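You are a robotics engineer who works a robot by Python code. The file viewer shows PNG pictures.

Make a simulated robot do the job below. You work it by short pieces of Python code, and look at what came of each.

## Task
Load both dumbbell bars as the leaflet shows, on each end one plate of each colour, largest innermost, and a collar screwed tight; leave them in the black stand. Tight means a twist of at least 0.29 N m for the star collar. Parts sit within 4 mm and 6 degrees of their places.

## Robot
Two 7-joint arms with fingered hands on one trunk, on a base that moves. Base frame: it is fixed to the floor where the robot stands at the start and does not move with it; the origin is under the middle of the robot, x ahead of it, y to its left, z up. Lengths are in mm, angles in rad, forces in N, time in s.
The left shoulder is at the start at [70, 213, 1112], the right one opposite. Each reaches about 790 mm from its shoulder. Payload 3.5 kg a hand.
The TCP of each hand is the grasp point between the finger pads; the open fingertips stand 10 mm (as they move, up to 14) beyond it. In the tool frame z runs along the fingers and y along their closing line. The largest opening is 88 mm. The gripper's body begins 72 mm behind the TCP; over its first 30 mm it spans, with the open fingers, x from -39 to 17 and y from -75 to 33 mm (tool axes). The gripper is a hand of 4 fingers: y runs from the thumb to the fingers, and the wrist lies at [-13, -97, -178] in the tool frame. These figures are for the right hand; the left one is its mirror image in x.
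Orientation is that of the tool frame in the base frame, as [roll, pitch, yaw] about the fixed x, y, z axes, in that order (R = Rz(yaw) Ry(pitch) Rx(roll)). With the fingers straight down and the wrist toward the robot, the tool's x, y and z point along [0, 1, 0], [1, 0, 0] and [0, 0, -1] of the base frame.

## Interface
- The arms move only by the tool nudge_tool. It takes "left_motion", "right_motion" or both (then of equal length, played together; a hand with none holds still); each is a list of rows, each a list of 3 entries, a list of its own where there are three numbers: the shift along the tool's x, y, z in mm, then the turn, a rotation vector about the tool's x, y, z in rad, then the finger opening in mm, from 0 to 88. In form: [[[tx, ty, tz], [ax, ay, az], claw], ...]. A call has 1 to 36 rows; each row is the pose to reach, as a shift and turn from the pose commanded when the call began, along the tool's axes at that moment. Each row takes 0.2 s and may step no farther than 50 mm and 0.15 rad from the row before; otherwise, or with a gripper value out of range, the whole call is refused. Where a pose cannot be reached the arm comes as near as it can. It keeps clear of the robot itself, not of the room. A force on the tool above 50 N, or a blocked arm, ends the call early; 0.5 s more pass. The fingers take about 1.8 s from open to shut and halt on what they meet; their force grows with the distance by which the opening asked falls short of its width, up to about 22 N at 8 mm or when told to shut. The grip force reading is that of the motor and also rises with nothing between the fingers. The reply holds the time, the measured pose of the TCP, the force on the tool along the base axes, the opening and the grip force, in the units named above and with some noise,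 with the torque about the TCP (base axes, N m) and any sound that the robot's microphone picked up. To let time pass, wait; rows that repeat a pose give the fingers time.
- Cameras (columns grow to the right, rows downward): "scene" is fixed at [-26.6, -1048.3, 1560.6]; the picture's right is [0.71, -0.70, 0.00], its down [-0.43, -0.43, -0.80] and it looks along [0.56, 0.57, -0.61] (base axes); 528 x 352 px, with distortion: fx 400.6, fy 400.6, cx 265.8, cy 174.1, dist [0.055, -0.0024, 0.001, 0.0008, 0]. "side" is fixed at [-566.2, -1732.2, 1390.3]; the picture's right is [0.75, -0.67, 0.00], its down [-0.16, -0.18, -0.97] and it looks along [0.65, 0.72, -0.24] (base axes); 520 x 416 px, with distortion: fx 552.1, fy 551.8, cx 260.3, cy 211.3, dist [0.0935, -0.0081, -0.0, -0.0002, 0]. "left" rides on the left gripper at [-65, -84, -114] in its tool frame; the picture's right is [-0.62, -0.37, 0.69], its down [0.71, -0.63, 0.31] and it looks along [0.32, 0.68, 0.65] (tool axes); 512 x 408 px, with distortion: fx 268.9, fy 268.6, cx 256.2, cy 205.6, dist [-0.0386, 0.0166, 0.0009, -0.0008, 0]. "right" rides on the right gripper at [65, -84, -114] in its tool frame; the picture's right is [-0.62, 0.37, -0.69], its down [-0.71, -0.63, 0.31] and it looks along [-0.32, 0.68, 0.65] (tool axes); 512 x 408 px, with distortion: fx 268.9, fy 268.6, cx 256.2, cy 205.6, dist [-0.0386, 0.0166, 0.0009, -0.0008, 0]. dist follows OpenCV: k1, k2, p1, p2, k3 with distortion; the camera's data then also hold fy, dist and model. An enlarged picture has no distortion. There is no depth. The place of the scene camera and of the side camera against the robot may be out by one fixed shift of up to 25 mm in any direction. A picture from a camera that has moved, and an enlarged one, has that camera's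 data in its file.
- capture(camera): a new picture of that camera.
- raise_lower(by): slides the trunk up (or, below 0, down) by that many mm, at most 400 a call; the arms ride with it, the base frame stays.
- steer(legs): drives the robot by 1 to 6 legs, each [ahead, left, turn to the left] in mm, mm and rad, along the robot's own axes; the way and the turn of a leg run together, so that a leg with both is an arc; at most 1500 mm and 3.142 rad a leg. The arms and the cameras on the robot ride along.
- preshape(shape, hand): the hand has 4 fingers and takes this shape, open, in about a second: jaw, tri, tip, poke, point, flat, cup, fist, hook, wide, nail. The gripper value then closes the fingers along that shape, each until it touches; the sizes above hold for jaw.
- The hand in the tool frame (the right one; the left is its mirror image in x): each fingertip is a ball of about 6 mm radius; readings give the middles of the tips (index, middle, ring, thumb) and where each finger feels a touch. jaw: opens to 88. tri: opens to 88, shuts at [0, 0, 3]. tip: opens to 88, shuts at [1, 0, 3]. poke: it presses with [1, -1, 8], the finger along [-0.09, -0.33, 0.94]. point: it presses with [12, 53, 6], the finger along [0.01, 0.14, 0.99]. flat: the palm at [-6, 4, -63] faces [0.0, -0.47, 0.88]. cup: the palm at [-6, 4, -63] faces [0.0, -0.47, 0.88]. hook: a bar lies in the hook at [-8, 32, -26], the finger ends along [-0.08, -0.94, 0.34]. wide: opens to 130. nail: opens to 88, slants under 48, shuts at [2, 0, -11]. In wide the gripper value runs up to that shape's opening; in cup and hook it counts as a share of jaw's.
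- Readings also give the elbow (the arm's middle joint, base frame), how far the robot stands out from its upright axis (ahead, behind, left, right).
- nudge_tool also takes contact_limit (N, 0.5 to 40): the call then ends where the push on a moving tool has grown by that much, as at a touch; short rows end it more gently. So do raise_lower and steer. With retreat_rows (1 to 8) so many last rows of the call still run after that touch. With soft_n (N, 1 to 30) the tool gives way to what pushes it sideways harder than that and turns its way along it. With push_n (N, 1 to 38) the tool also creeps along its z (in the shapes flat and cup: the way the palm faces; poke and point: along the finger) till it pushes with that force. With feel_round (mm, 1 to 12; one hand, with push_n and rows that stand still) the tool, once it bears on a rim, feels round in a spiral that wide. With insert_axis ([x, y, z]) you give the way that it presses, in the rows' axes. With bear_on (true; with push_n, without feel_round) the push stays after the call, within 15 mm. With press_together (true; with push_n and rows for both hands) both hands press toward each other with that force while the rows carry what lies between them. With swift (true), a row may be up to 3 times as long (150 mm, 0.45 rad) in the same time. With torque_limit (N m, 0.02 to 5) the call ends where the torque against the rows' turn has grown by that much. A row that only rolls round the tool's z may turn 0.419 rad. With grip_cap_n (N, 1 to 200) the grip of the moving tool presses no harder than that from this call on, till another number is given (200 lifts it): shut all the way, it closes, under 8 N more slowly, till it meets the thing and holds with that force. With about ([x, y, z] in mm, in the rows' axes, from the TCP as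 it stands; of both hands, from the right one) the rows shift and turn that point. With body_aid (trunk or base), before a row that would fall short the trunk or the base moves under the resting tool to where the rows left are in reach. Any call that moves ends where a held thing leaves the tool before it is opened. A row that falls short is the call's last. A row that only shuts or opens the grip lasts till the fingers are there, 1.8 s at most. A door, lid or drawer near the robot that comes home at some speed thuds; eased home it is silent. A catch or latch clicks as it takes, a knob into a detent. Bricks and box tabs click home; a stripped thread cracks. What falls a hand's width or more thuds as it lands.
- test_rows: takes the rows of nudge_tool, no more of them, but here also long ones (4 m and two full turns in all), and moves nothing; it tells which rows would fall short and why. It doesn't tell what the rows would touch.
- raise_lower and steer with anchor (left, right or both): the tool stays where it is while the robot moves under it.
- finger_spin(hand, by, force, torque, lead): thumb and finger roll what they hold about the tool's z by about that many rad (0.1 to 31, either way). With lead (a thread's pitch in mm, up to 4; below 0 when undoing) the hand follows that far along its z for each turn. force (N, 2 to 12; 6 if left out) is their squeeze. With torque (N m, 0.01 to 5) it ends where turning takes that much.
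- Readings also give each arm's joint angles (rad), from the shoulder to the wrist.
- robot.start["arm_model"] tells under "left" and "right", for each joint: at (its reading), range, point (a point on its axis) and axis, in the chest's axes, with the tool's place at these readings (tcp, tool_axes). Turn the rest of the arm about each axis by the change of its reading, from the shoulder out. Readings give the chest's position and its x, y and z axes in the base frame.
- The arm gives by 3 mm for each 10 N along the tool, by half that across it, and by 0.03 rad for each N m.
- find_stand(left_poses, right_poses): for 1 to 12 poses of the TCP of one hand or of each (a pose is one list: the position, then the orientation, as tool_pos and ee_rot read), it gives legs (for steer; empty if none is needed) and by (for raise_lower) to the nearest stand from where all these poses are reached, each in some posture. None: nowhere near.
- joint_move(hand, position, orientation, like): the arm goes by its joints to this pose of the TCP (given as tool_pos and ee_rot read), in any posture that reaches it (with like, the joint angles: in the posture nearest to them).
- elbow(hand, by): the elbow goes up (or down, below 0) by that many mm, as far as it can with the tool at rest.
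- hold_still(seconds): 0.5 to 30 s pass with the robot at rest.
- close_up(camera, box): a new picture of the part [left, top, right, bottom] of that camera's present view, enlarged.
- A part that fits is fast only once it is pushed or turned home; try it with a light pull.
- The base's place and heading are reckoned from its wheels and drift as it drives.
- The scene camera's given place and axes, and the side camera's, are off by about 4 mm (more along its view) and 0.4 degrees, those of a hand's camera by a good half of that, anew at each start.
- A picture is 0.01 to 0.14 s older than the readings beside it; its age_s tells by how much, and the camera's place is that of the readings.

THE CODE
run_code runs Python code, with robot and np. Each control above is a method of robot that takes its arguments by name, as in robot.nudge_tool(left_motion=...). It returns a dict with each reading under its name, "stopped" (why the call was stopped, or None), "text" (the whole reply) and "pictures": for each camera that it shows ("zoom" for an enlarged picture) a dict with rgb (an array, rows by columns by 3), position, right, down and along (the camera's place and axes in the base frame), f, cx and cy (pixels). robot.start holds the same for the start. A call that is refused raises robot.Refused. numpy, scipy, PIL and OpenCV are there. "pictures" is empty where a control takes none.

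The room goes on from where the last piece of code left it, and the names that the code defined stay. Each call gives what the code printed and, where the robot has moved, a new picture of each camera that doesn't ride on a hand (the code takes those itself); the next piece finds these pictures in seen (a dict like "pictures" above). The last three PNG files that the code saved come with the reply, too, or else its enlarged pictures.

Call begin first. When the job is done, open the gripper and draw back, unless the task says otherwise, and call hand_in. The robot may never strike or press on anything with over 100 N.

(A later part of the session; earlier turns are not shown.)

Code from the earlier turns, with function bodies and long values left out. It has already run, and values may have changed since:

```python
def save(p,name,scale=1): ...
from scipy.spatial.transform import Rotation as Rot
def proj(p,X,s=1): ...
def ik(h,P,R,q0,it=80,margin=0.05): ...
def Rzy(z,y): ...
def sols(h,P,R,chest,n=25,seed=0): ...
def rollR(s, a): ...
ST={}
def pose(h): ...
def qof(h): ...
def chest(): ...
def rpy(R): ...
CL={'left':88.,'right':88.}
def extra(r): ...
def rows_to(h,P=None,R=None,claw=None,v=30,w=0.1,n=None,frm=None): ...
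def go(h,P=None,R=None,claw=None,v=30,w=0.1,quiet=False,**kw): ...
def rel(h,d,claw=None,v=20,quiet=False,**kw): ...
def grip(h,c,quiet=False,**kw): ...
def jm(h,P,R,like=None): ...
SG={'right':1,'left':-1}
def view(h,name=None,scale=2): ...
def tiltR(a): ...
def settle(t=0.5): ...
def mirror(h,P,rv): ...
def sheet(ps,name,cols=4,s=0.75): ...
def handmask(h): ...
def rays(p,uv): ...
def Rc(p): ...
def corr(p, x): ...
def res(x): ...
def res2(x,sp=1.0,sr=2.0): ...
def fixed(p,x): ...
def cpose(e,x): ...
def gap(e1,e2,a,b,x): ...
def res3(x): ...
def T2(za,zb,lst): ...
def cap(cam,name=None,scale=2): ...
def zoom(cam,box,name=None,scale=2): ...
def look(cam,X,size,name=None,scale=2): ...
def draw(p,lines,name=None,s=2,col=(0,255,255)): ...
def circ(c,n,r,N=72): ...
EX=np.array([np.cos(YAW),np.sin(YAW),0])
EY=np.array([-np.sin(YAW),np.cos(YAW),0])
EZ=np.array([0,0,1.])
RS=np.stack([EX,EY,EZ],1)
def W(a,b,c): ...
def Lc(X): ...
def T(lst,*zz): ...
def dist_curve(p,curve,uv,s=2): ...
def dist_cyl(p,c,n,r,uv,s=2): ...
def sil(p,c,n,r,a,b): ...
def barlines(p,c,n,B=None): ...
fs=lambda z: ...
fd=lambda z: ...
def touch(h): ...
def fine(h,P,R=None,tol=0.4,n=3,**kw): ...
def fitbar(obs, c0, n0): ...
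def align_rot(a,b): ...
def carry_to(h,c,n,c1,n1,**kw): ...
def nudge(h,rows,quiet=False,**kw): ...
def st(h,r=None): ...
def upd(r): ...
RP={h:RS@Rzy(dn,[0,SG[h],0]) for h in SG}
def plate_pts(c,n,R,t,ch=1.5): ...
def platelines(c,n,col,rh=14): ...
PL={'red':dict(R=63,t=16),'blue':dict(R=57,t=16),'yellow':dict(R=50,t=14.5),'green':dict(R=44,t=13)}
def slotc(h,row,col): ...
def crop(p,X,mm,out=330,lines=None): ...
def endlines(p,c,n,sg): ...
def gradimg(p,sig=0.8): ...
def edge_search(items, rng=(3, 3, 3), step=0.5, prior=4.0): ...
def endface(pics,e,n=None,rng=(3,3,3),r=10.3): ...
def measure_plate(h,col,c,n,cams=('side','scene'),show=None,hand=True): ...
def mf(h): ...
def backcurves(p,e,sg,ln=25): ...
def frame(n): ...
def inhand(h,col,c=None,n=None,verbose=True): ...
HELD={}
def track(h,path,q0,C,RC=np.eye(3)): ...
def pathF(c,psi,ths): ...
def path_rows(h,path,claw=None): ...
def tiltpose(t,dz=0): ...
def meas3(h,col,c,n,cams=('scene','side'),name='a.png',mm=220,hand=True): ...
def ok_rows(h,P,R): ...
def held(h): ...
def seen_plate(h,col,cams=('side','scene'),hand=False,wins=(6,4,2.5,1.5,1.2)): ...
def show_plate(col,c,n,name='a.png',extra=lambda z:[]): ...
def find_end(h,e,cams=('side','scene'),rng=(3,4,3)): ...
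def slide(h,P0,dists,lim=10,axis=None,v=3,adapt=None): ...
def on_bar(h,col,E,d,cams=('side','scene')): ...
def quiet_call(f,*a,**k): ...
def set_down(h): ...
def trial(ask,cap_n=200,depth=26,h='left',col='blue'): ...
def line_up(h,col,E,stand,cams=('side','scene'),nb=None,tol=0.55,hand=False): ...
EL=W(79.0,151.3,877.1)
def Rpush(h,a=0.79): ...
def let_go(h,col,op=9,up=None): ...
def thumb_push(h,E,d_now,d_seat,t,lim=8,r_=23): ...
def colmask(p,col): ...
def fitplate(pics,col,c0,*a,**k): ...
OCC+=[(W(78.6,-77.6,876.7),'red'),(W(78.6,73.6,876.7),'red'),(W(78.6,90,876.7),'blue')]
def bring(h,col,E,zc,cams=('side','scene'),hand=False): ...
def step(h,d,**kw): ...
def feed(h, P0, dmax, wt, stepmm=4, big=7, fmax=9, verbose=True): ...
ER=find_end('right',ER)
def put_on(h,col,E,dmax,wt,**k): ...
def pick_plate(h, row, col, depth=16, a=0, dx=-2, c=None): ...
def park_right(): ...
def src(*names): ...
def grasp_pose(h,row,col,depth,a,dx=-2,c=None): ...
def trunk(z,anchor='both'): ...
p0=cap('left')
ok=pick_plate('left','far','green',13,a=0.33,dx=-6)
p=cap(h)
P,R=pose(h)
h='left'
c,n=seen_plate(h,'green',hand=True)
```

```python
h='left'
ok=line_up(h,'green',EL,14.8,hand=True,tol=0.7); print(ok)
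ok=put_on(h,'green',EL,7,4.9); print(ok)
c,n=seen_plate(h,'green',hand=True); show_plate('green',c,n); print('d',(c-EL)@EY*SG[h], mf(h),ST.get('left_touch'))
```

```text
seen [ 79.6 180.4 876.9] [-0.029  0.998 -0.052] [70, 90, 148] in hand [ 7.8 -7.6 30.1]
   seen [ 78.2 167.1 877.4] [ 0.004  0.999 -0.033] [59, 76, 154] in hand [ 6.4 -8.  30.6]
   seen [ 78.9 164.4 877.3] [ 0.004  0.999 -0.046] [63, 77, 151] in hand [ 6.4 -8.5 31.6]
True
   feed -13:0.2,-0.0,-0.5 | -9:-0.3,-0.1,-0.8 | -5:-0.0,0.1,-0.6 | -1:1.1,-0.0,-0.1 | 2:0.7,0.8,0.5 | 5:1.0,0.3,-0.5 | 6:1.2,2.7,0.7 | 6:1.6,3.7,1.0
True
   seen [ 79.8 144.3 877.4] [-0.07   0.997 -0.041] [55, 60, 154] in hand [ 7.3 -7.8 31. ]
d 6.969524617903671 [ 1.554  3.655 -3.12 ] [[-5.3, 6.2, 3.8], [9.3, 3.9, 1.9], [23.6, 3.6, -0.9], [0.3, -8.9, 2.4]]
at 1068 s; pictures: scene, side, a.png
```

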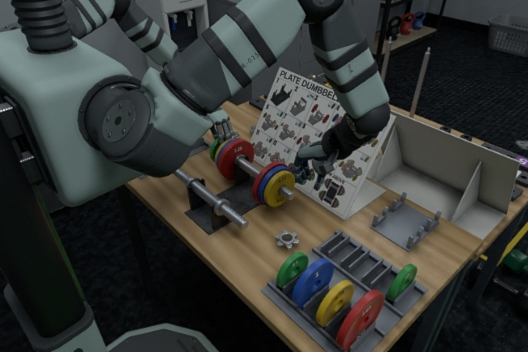

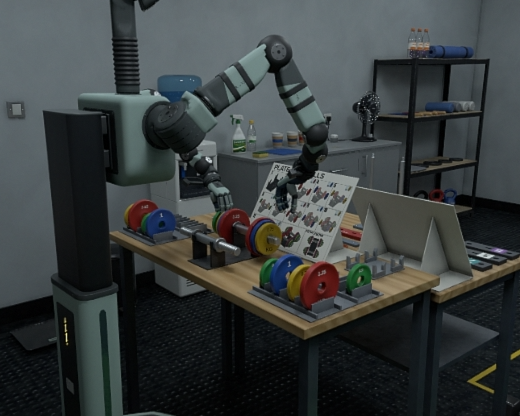

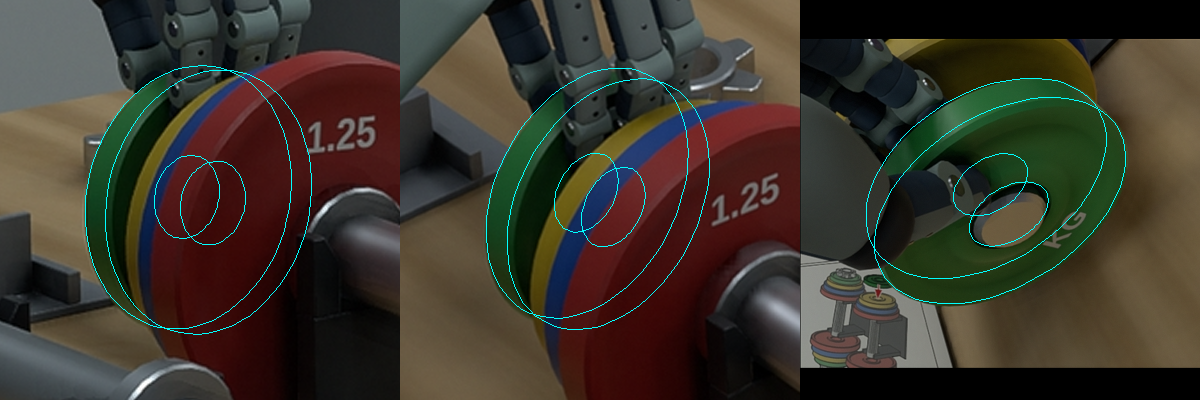

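```python
def lean_open(h,da,g,push=0,n=5):
    # lean further by da about the thumb tip and open to g, the thumb tip staying (plus push mm inward)
    P,R=pose(h); th=np.array(ST[h+'_fingertips'][3]); X=P+R@th; s=SG[h]; rows=[]; g0=max(CL[h],ST[h+'_finger_gap'])
    th1=np.array([th[0],min(-7-0.49*g,th[1]),th[2]])
    for k in range(1,n+1):
        t=k/n; Rk=Rot.from_rotvec(EX*s*da*t).as_matrix()@R; Pk=X+EY*s*push*t-Rk@(th+(th1-th)*t)
        rows.append([(R.T@(Pk-P)).tolist(),Rot.from_matrix(R.T@Rk).as_rotvec().tolist(),float(g)])
    r=nudge(h,rows,True); settle(0.8); P,R=pose(h)
    print('   lean %.2f'%np.arcsin(R[:,2]@EY*s),'F',mf(h).round(1),'gap',ST[h+'_finger_gap'],'g',ST[h+'_grasp_force'],ST.get(h+'_touch'))
h='left'; P,R=pose(h); print(np.arcsin(R[:,2]@EY*SG[h]), (Rot.from_rotvec(EX*SG[h]*0.1).as_matrix()@R)[:,2]@EY*SG[h])
lean_open(h,0.1,11); p1=cap(h)
lean_open(h,0.15,18,push=1); p2=cap(h)
z=look('scene',EL,130)
sheet([crop(p1,EL,140,400),crop(p2,EL,140,400),crop(z,EL,130,400)],'a.png',3,1)
```

```text
0.2110673527377382 0.3060608145402324
   lean 0.30 F [ 0.4 -0.6  0.3] gap 9.1 g 0.4 [[-5.8, 5.1, 2.6], [9.2, 4.0, 2.4], [23.2, 2.7, -0.3], [0.9, -11.5, 3.4]]
   lean 0.46 F [-0.2  2.9 -0.2] gap 17.0 g 0.2 [None, [9.2, 31.7, -2.0], None, [0.5, -11.6, 5.0]]
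at 1074 s; pictures: scene, side, a.png
```

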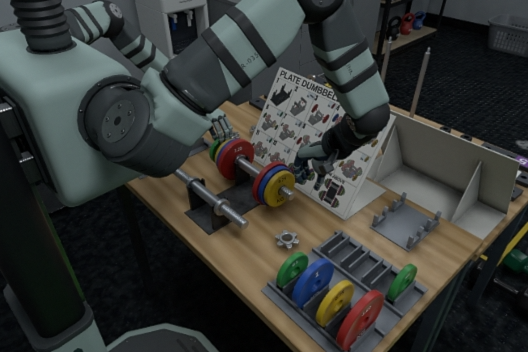

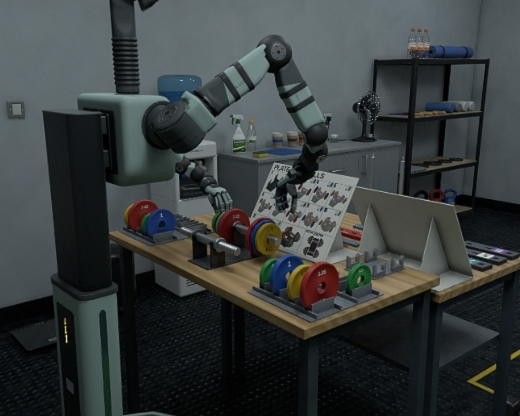

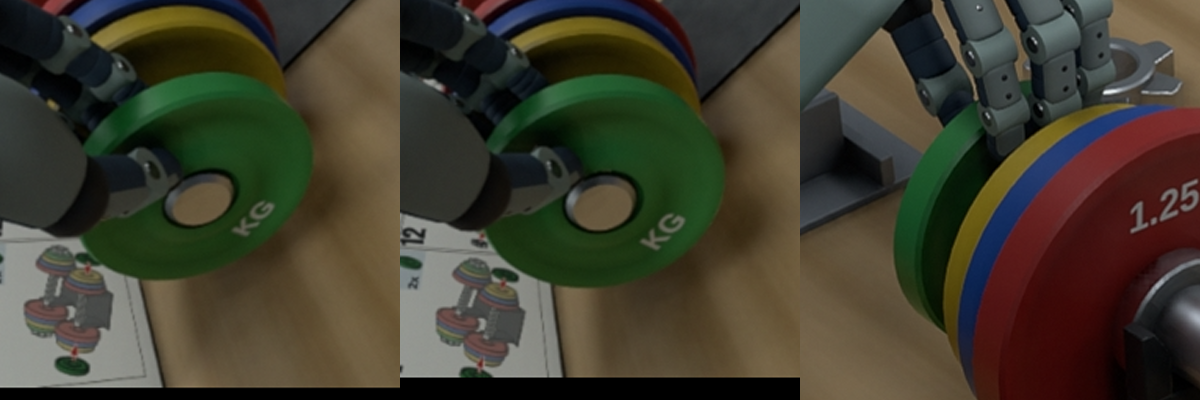

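```python
h='left'; P,R=pose(h)
r=go(h,P+EZ*15,v=4,contact_limit=5,quiet=True); settle(); print(mf(h).round(1),ST.get(h+'_touch'))
r=go(h,[P[0],P[1],958],v=7,contact_limit=5,quiet=True); settle(); print(mf(h).round(1),ST.get(h+'_touch'))
p1=cap(h)
if not r['stopped']:
    ok=thumb_push(h,EL,7,30.8,13.6,r_=24); print(ok)
sheet([crop(p1,EL,140,400),crop(cap(h),EL,140,400),crop(look('scene',EL,130),EL,130,400)],'a.png',3,1)
```

```text
[-0.   0.5 -0.4] [None, None, None, [1.2, -11.4, 5.5]]
[ 0.1  0.2 -0.2] None
   push: tip d 8.2 (seat 17.0) r 25.4 F [-0.   1.5 -0.6]  [None, None, None, [0.6, -45.6, 4.8]]
   push: tip d 19.1 (seat 17.0) r 24.1 F [0.5 8.7 0.8]  [None, None, None, [-0.1, -48.2, 2.9]]
True
at 1095 s; pictures: scene, side, a.png
```

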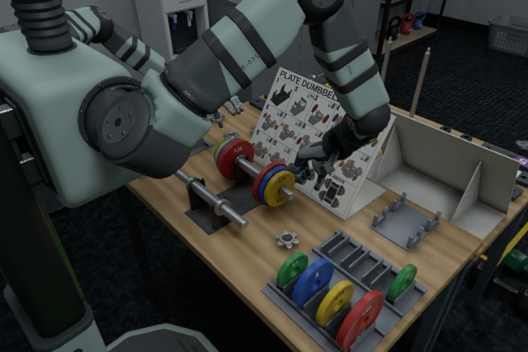

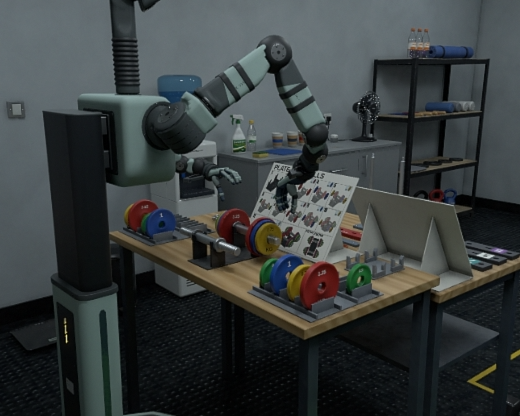

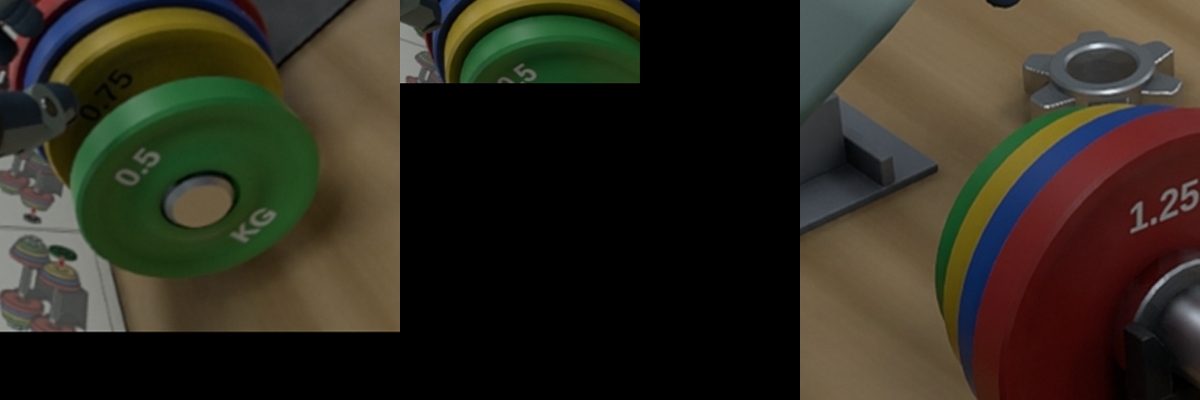

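```python
OCC.append((EL+SG['left']*EY*30.8,'green'))
go('left',W(30,260,1020),RP['left'],claw=32,quiet=True); settle()
h='right'; G,R=grasp_pose(h,'far','green',13,0.33,-6)
go(h,W(60,-400,1000),R,claw=32,quiet=True); settle()
trunk(1125)
if ok_rows(h,G,R):
    go(h,[G[0],G[1],960],R,claw=32,quiet=True); settle(); st(h); print(qof(h))
    c=slotc(h,'far','green')
    zz=[look('side',c,160),look('scene',c,160),cap(h)]
    sheet([crop(z,c,160,400,platelines(c,EY,'green')) for z in zz],'a.png',3,1)
```

```text
trunk [ 118. -353. 1144.] None elbows [307.4, 39.8, 1345.9] [308.2, -822.0, 1226.4]
r P [ 552.2 -842.5  958.7] loc [  70.4 -489.   958.7] z [ 0.     0.325 -0.946] y [-0.003  0.946  0.325] F [-0.4 -0.1 -0.4] T [0.   0.01 0.03] gap 30.7 g 0.1 
[ 1.892  1.11   0.529  0.738 -0.332 -1.792 -1.85 ]
at 1107 s; pictures: scene, side, a.png
```

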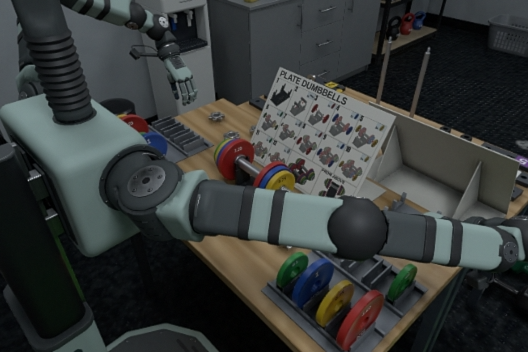

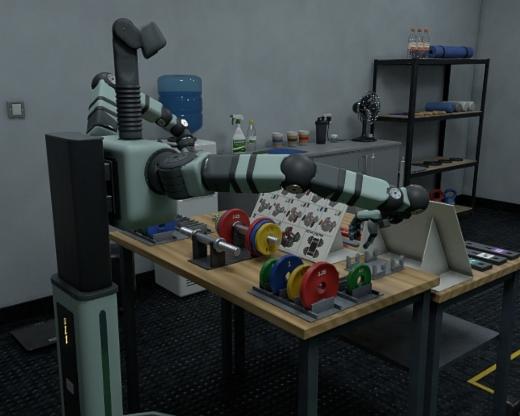

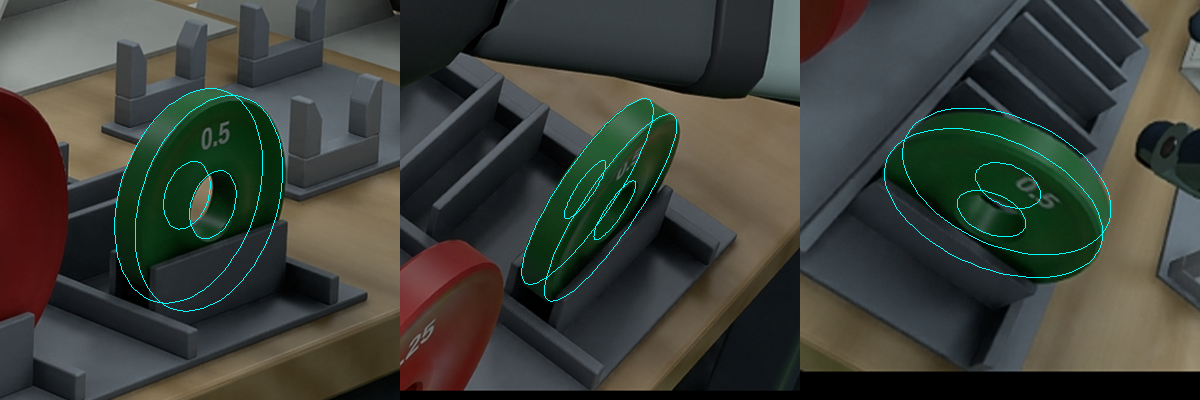

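```python
h='right'
trunk(1120)
def lift_out(h,col,steps=(6,12,20)):
    for dz in steps:
        r=go(h,pose(h)[0]+EZ*dz,v=4,quiet=True,contact_limit=PL[col]['R']*0.4); settle(); print('   ',mf(h).round(1),ST[h+'_finger_gap'],[t[0] for t in ST[h+'_fingertips']])
    c,n=held(h); p=cap(h)
    c,n,_,_=fitplate([p],col,c,n,verbose=True,wins=(12,9,6,4,2.5,1.5,1.2)); P,R=pose(h); HELD[h]=(R.T@(c-P),R.T@n); print('   in hand',HELD[h][0].round(1),HELD[h][1].round(3))
    sheet([crop(p,c,180,400,platelines(c,n,col)),crop(look('side',c,180),c,180,400,platelines(c,n,col))],'a.png',2,1); return c,n
ok=pick_plate(h,'far','green',13,a=0.33,dx=-6); print(ok); st(h)
if ok: lift_out(h,'green')
```

```text
trunk [ 118. -354. 1122.] None elbows [299.5, 39.1, 1330.4] [322.5, -827.4, 1157.5]
   touch [[3.6, 4.1, 3.6], [-7.7, 3.8, 1.9], [-21.8, 5.5, -0.5], [0.0, -9.7, 3.0]] g 21.8 F [-0.1 -0.6  1. ]
   in hand [-6.  -8.5 29. ] [-0.006  0.947  0.322]
True
r P [ 551.4 -842.8  881.2] loc [  69.6 -489.3  881.2] z [-0.     0.322 -0.947] y [-0.007  0.947  0.322] F [ 0.6 -0.1  0.9] T [-0.1   0.03  0.04] gap 3.6 g 21.8 
    [-0.2 -0.9 -4.9] 3.0 [5.3, -8.5, -21.6, 0.6]
    [-0.1 -1.3 -4.5] 3.0 [5.0, -8.1, -23.0, 0.6]
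    [-0.2  0.3 -4.8] 2.9 [5.0, -8.1, -22.9, 0.6]
green  loc [  75.7 -487.2  886.4] n [-0.029  0.994  0.102] R 44.4 t 13.6 N [157] med 0.19
   in hand [-4.8 -8.7 32.5] [0.025 0.973 0.228]
at 1126 s; pictures: scene, side, a.png
```

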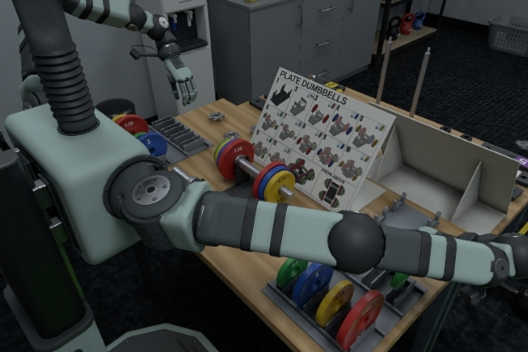

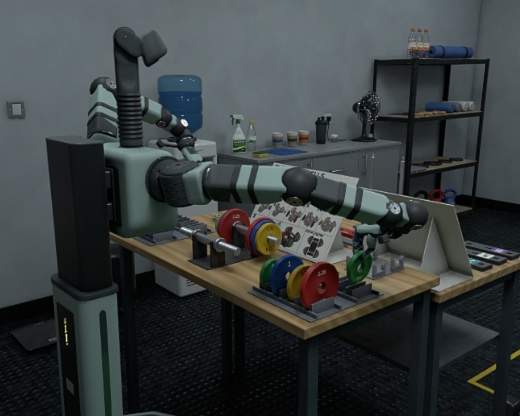

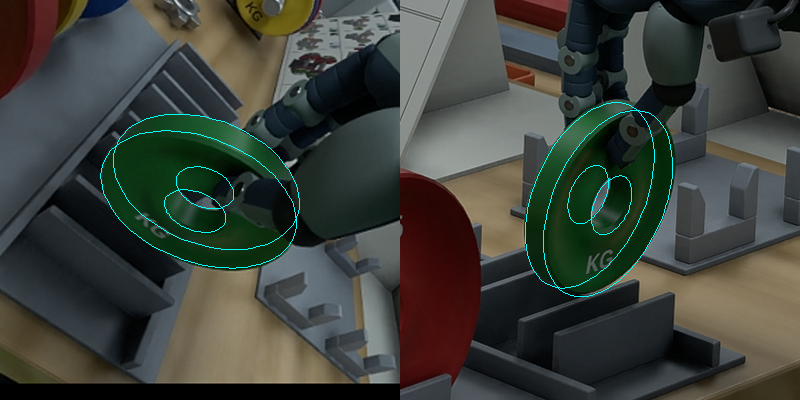

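```python
h='right'; c,n=held(h)
go(h,pose(h)[0]+EZ*(900-c[2]),v=7,quiet=True); c,n=held(h)
carry_to(h,c,n,W(79,-270,900),n,v=12,quiet=True); settle(); inhand(h,'green')
trunk(1262); c,n=inhand(h,'green')
E=find_end(h,ER); pe=find_end.pics; print(Lc(ER))
if np.linalg.norm(E-ER)<3: ER=E
carry_to(h,c,n,ER-EY*30,n+(EY-n)*0.7,v=9,w=0.03,quiet=True); settle(0.8); c,n=inhand(h,'green')
ok=line_up(h,'green',ER,14.8,hand=True,tol=0.7); print(ok)
c,n=held(h); sheet(pe,'b.png',2,1); show_plate('green',c,n,extra=lambda z:[circ(ER,EY,10.4)])
```

```text
t 1133.3 in hand [-4.5 -9.6 33.3] [0.062 0.983 0.17 ] N 157 gap 1.7 tips x [4.4, -8.4, -22.9, -1.2]
   trunk [ 121. -353. 1261.] None elbows [361.4, 46.3, 1414.7] [388.7, -780.3, 1287.1]
   t 1136.6 in hand [-4.  -9.4 31.9] [0.036 0.984 0.177] N 156 gap 1.6 tips x [4.4, -8.0, -23.4, -0.1]
   end [  78.7 -154.2  877.4] score 0.58
[  78.5 -154.6  877.4]
   t 1140.6 in hand [-3.1 -8.3 32.5] [0.003 0.987 0.164] N 159 gap 1.2 tips x [4.4, -8.6, -23.6, -0.1]
   seen [  80.  -182.3  878.7] [0.024 0.998 0.058] [131, 119, 152] in hand [-2.9 -8.5 32.3]
   seen [  76.7 -170.1  876.7] [0.008 0.999 0.031] [153, 120, 131] in hand [-2.6 -9.8 30.9]
   seen [  80.5 -168.3  877.2] [0.012 1.    0.027] [160, 119, 157] in hand [-3.3 -8.6 31.8]
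   seen [  78.7 -170.   878. ] [0.016 0.999 0.037] [163, 121, 147] in hand [-5.5 -8.5 31.8]
True
at 1146 s; pictures: scene, side, b.png, a.png
```

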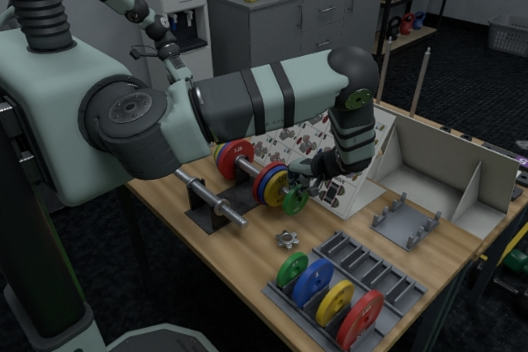

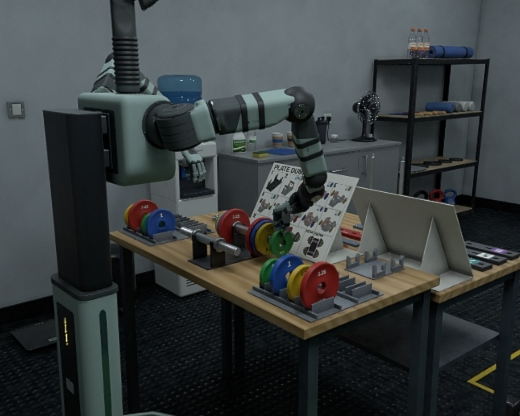

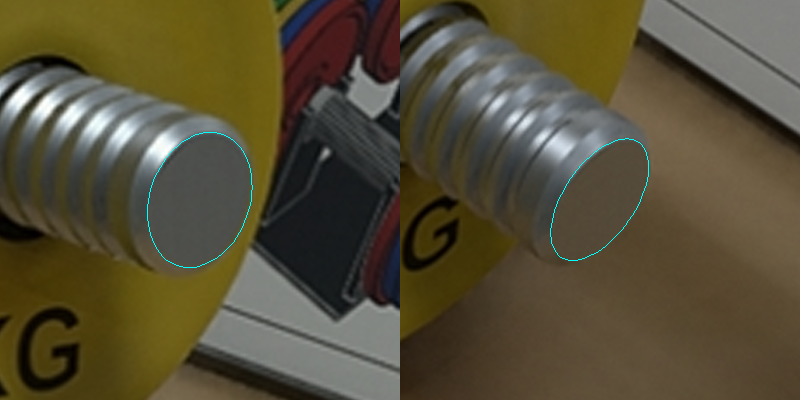

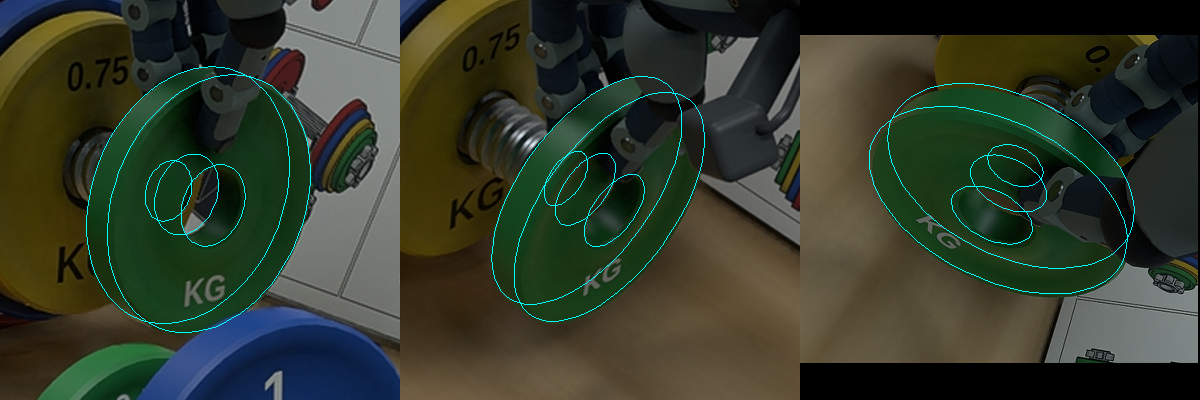

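```python
h='right'
ok=put_on(h,'green',ER,6,4.9); print(ok)
c,n=seen_plate(h,'green',hand=True); show_plate('green',c,n); print('d',(c-ER)@EY*SG[h], mf(h),ST.get('right_touch'))
```

```text
feed -16:-0.3,0.6,-0.9 | -12:-0.1,-0.1,-0.9 | -7:-0.1,-0.3,-0.7 | -3:-0.3,0.0,-1.1 | 1:-0.2,0.1,-0.8 | 5:-0.1,0.1,-1.0 | 7:0.1,-0.4,-0.3
True
   seen [  78.9 -147.6  877.5] [0.001 0.999 0.052] [164, 127, 153] in hand [-3.9 -8.7 32.4]
d 6.6428056996409826 [ 0.063  0.363 -4.5  ] [[6.0, 2.2, 3.4], [-9.6, 2.0, 2.9], [-24.1, 2.8, -0.7], [-1.4, -11.5, 3.6]]
at 1154 s; pictures: scene, side, a.png
```

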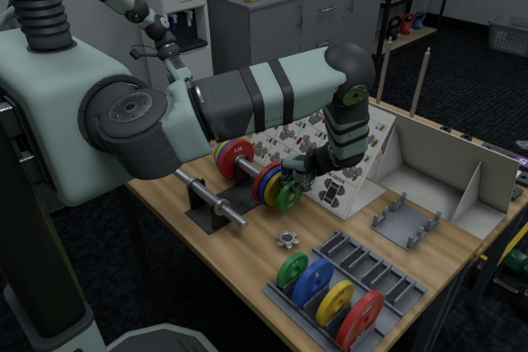

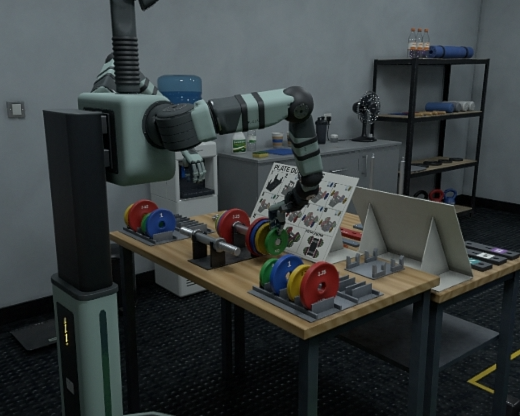

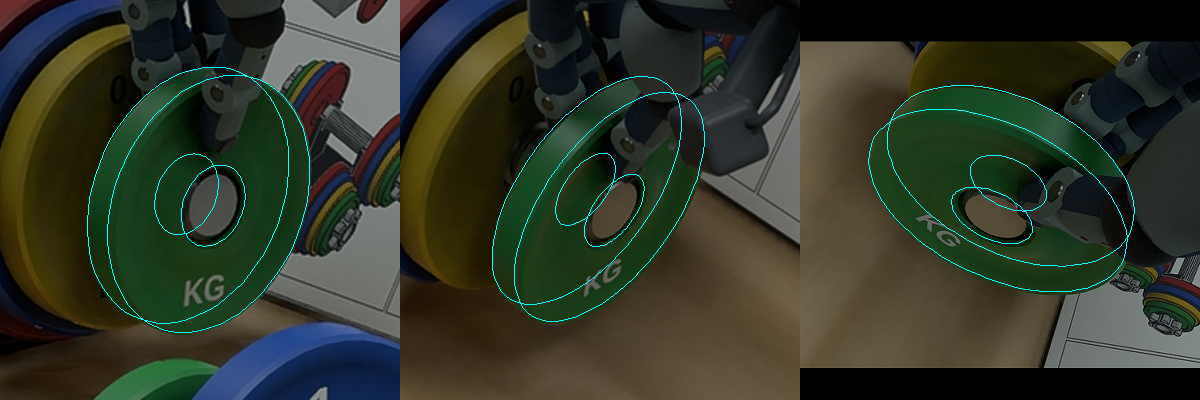

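```python
def green_release(h,E):
    lean_open(h,0.1,10); lean_open(h,0.15,18,push=1); P,R=pose(h)
    r=go(h,P+EZ*15,v=4,contact_limit=5,quiet=True); settle()
    if r['stopped']: return False
    r=go(h,[P[0],P[1],958],v=7,contact_limit=5,quiet=True); settle(); green_release.pic=cap(h)
    return not r['stopped']
h='right'
feed(h,put_on.P0,9,4.9)
ok=green_release(h,ER); print(ok)
c,n=on_bar(h,'green',ER,8); d=(c-ER)@EY*SG[h]
if ok and 2<d<16: ok=thumb_push(h,ER,d,30.8,13.6,r_=24); print(ok)
c,n=on_bar(h,'green',ER,30.8); show_plate('green',c,n)
```

```text
feed 7:0.1,-0.4,-0.3 | 7:0.5,0.2,-1.5 | 9:0.2,1.4,0.1
   lean 0.28 F [-0.  -2.7 -0. ] gap 12.5 g 0.1 [None, [-10.9, 29.3, -5.2], None, None]
   lean 0.43 F [ 0.1 -0.9  0.4] gap 15.5 g 0.1 [None, None, None, [-0.4, -12.3, 5.0]]
True
   on bar green [  78.2 -145.1  877.1] [ 0.011  1.    -0.015] [175, 178] from end 9.1
   push: tip d 8.6 (seat 17.0) r 23.7 F [-0.2 -1.2 -0.2]  [None, None, None, [0.1, -46.4, 5.3]]
   push: tip d 20.3 (seat 17.0) r 24.4 F [-1.9 -7.4  0.6]  [None, None, None, [0.8, -48.6, 3.3]]
True
   on bar green [  78.1 -122.7  877.4] [ 0.008  1.    -0.017] [182, 168] from end 31.5
at 1180 s; pictures: scene, side, a.png
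```

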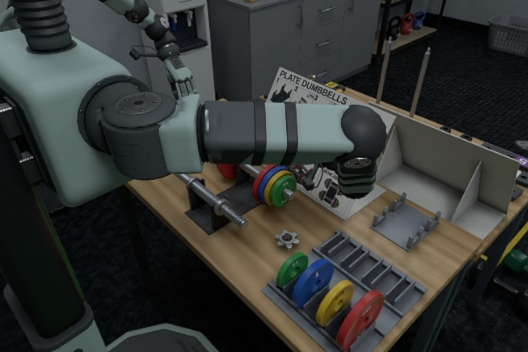

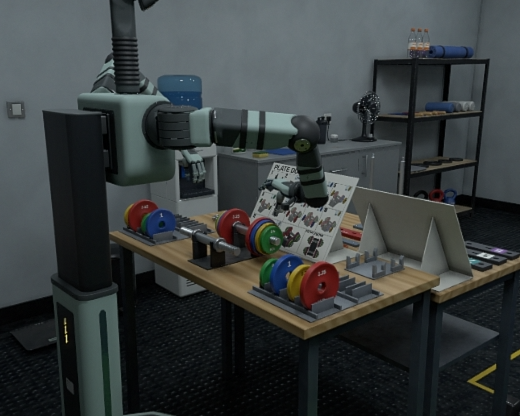

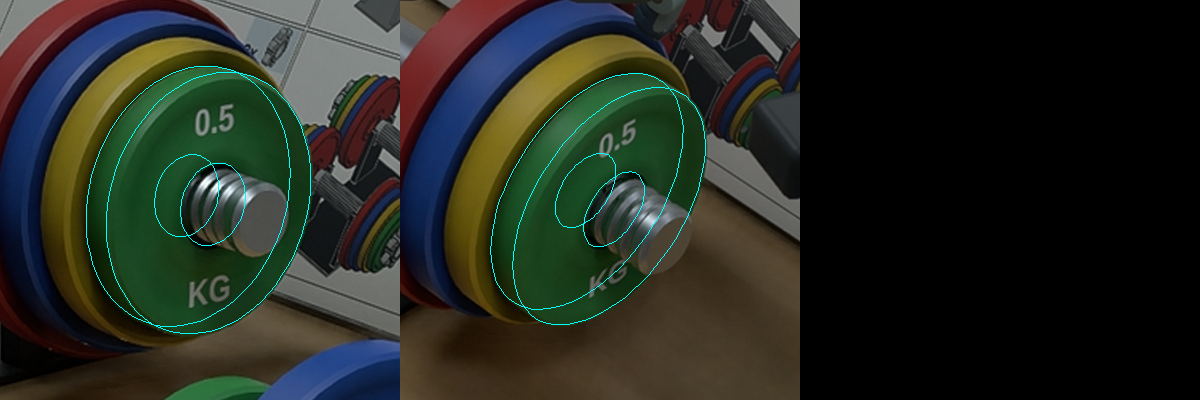

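```python
OCC.append((ER+SG['right']*EY*31.3,'green'))
park_right(); settle()
X=W(10,-206,812)
zs=look('side',X,90); zc=look('scene',X,90); zh=look('right',X,90)
ZC0=[zs,zc,zh]
sheet([crop(z,X,100,520) for z in ZC0],'a.png',3,1)
for z in ZC0: print(z['position'].round(0),z['f'])
```

```text
[ -577. -1706.  1388.] 3301.0
[  -36. -1022.  1557.] 2409.4
[ 450. -681. 1124.] 1361.3
at 1184 s; pictures: scene, side, a.png
```

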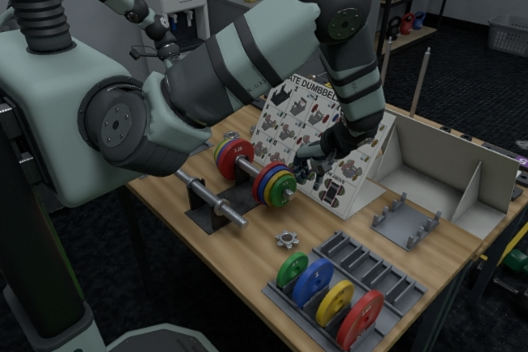

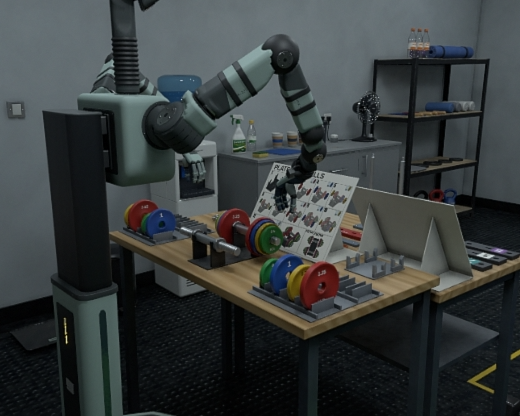

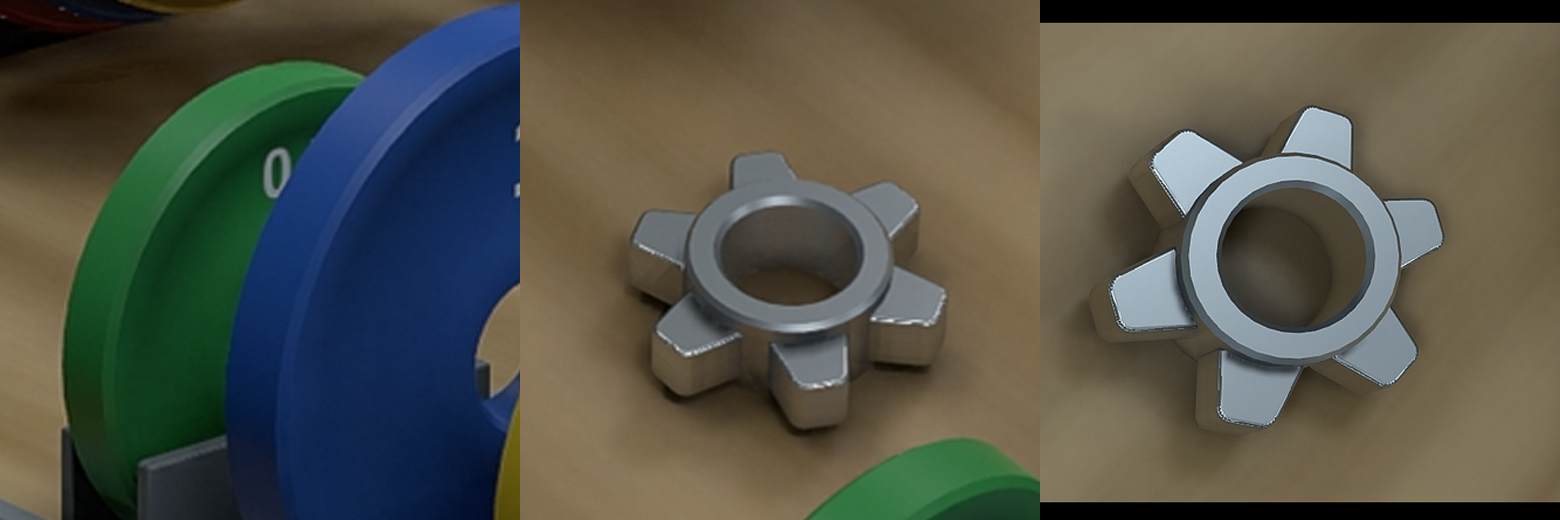

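```python
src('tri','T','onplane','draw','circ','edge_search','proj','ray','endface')
cs=crop(zc,X,100,520); ch=crop(zh,X,100,520)
def tri2(obs):
    A=np.zeros((3,3)); b=np.zeros(3)
    for p,(u,v) in obs:
        d=np.array(p['along'])+np.array(p['right'])*(u-p['cx'])/p['f']+np.array(p['down'])*(v-p['cy'])/p.get('fy',p['f']); d/=np.linalg.norm(d); M=np.eye(3)-np.outer(d,d); A+=M; b+=M@p['position']
    Xx=np.linalg.solve(A,b); return Xx,[np.round(proj(p,Xx)[0]-np.array(uv),1).tolist() for p,uv in obs]
hub,e=tri2([(cs,(270,251)),(ch,(253,256))]); print('hub top',Lc(hub).round(1),e)
sp=[(238,154),(383,190),(420,307),(295,385),(152,350),(118,228)]; hp=[(290,113),(398,222),(365,372),(207,420),(73,308),(128,145)]
for k in range(6):
    res=[tri2([(cs,sp[i]),(ch,hp[(i+k)%6])]) for i in range(6)]
    err=np.mean([np.abs(r[1]).max() for r in res])
    if err<15:
        print(k,err)
        for r in res: d=RS.T@(r[0]-hub); print(Lc(r[0]).round(1),'r %.1f ang %.1f'%(np.hypot(d[0],d[1]),np.degrees(np.arctan2(d[1],d[0]))),r[1])
save(ch,'a.png')
```

```text
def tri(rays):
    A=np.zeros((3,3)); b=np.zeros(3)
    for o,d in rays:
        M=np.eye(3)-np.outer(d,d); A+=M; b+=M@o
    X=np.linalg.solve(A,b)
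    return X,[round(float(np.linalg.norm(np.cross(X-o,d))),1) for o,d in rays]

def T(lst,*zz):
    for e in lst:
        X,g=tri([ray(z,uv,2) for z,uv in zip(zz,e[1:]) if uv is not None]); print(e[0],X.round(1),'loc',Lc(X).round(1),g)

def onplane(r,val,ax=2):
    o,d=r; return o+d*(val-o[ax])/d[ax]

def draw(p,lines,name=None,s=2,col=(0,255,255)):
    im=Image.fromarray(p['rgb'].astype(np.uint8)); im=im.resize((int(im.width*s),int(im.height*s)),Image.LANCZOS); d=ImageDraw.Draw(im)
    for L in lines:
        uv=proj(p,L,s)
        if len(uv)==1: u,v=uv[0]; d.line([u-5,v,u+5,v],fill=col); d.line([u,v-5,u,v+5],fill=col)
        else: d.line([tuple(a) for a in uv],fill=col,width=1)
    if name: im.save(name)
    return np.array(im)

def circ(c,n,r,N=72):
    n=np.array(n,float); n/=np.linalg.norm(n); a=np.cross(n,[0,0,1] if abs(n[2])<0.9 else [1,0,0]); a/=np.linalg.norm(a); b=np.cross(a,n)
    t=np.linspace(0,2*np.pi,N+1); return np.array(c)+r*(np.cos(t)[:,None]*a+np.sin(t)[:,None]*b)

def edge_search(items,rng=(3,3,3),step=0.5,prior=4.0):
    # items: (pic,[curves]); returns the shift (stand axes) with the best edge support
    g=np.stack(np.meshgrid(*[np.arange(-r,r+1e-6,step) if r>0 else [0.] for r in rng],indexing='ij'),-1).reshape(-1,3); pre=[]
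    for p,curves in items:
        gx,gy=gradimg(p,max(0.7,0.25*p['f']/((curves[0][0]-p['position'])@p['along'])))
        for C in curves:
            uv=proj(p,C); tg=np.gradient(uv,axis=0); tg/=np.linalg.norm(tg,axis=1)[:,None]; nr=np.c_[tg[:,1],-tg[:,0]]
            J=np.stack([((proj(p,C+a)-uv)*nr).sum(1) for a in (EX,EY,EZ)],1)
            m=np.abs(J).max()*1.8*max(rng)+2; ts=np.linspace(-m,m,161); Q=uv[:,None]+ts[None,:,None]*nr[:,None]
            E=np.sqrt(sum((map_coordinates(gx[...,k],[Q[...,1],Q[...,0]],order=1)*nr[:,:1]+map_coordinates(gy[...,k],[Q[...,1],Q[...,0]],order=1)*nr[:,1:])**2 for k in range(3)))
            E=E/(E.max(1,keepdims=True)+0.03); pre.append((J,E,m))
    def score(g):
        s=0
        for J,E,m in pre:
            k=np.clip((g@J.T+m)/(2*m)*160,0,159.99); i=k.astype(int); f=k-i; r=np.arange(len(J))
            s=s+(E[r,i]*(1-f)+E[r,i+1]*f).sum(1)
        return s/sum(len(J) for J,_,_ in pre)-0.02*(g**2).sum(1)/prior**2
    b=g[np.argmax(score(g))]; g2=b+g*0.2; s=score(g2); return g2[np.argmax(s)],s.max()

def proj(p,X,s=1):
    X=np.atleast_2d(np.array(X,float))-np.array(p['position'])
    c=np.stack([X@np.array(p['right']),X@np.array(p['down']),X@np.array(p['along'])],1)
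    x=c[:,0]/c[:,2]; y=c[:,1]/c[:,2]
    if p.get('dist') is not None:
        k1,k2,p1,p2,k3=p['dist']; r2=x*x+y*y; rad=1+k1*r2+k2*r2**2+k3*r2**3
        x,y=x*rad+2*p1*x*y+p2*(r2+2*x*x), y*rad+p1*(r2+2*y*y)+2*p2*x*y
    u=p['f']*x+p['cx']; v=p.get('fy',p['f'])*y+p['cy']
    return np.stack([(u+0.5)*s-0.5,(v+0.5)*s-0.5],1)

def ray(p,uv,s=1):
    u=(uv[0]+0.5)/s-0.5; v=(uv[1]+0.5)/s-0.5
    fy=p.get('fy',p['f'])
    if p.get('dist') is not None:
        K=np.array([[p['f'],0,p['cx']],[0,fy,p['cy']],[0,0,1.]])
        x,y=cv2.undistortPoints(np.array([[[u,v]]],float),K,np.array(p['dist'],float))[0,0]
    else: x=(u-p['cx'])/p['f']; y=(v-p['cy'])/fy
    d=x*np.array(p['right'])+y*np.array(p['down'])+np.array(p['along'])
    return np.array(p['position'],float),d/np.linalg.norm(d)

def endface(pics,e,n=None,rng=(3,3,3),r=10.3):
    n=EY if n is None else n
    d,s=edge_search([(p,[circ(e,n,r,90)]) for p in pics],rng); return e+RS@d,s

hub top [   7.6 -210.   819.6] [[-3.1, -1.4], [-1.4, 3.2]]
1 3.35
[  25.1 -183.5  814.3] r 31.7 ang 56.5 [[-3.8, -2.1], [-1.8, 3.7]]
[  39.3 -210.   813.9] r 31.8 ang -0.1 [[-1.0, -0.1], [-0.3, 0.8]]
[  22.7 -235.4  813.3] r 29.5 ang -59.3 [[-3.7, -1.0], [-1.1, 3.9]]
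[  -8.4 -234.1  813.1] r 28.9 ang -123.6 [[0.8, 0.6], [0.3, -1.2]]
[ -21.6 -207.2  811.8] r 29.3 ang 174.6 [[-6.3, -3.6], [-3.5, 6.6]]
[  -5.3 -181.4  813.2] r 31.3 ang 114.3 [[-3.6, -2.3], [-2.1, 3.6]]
at 1184 s; pictures: a.png
```

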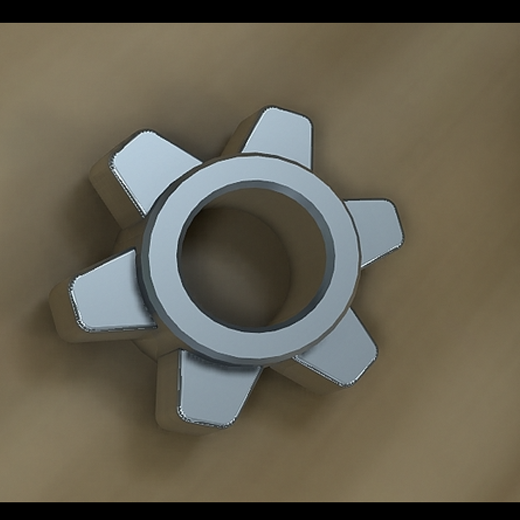

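```python
go('right',W(60,-250,1030),RP['right'],claw=32,quiet=True); settle()
p=cap('scene'); save(p,'a.png',2)
save(cap('right'),'b.png',2)
save(cap('left'),'c.png',2)
```

```text
at 1185 s; pictures: scene, side, a.png, b.png, c.png
```

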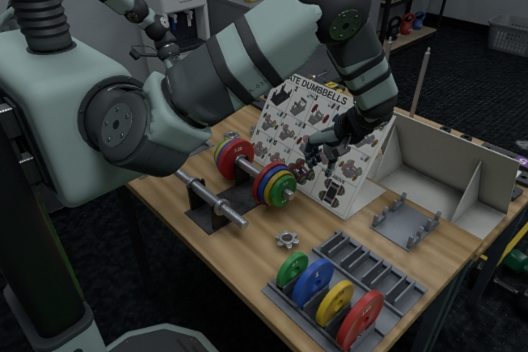

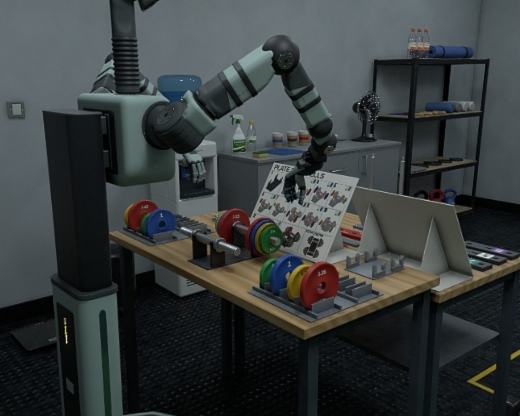

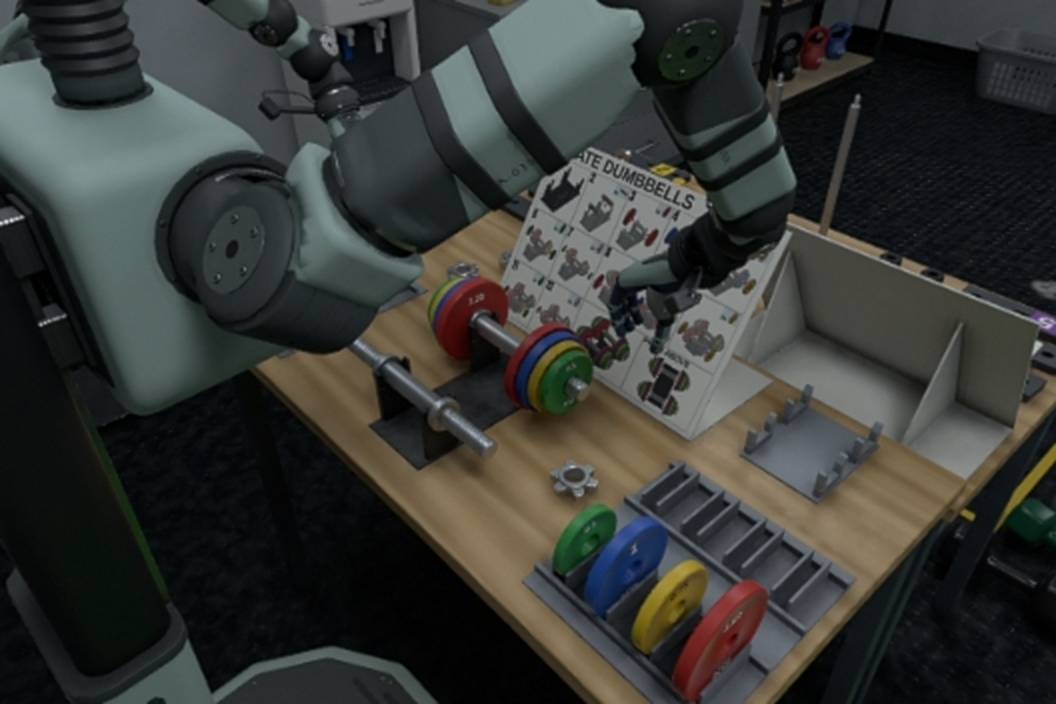

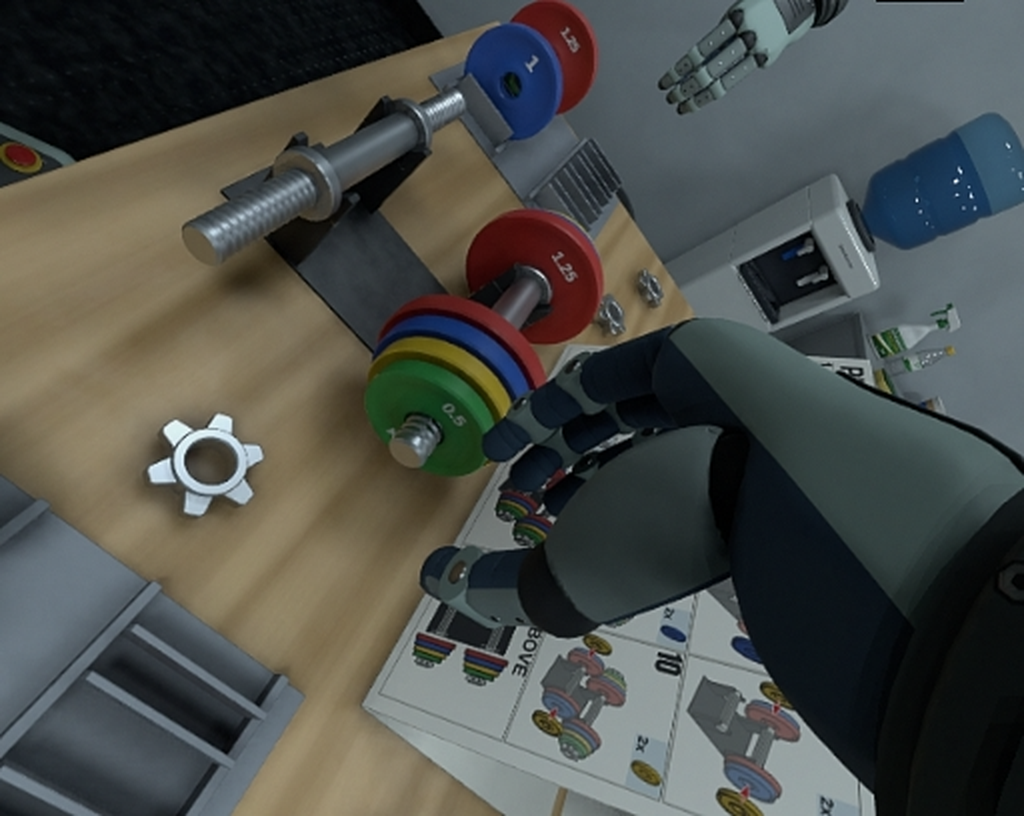

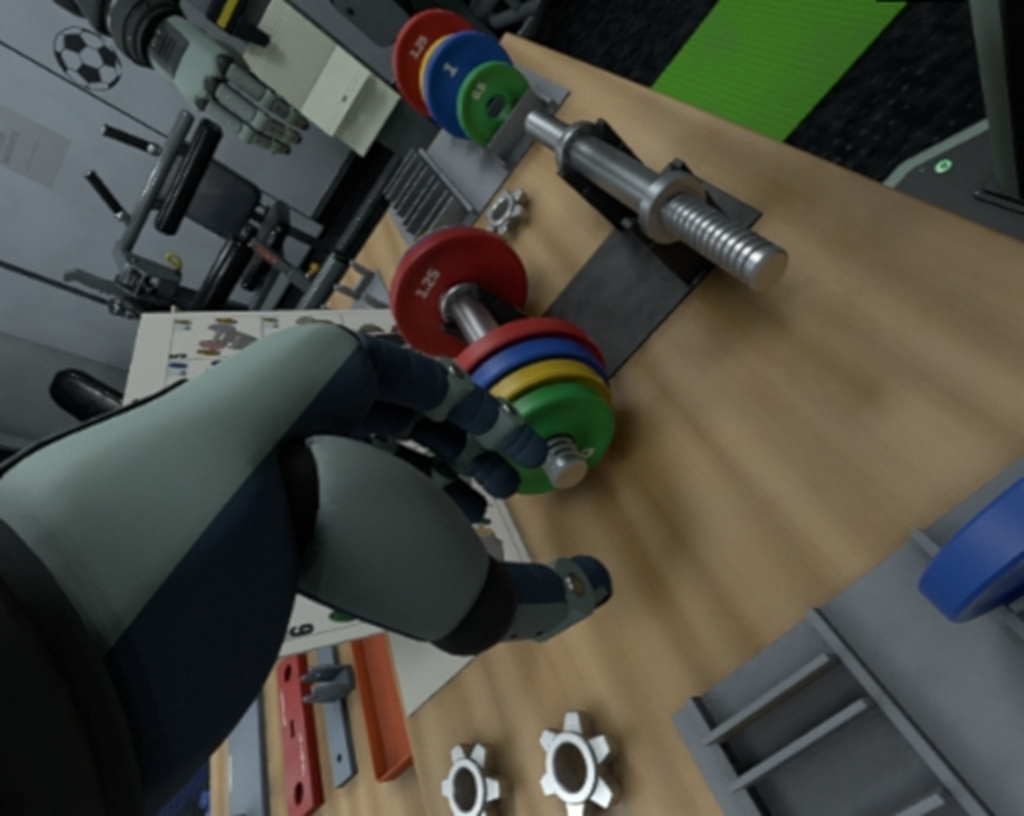

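```python
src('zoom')
z1=zoom('right',[190,290,275,358]); z2=zoom('left',[205,340,290,408]); z3=zoom('right',[285,120,370,188])
sheet([z1,z3],'a.png',2,1.5)
z4=zoom('scene',[305,175,375,222]); z5=zoom('side',[270,205,340,261])
sheet([z4,z5],'b.png',2,1.5)
```

```text
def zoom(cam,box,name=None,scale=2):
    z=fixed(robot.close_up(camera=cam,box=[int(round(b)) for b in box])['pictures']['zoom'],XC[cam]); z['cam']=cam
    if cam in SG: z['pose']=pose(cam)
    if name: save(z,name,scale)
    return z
at 1185 s; pictures: a.png, b.png
```

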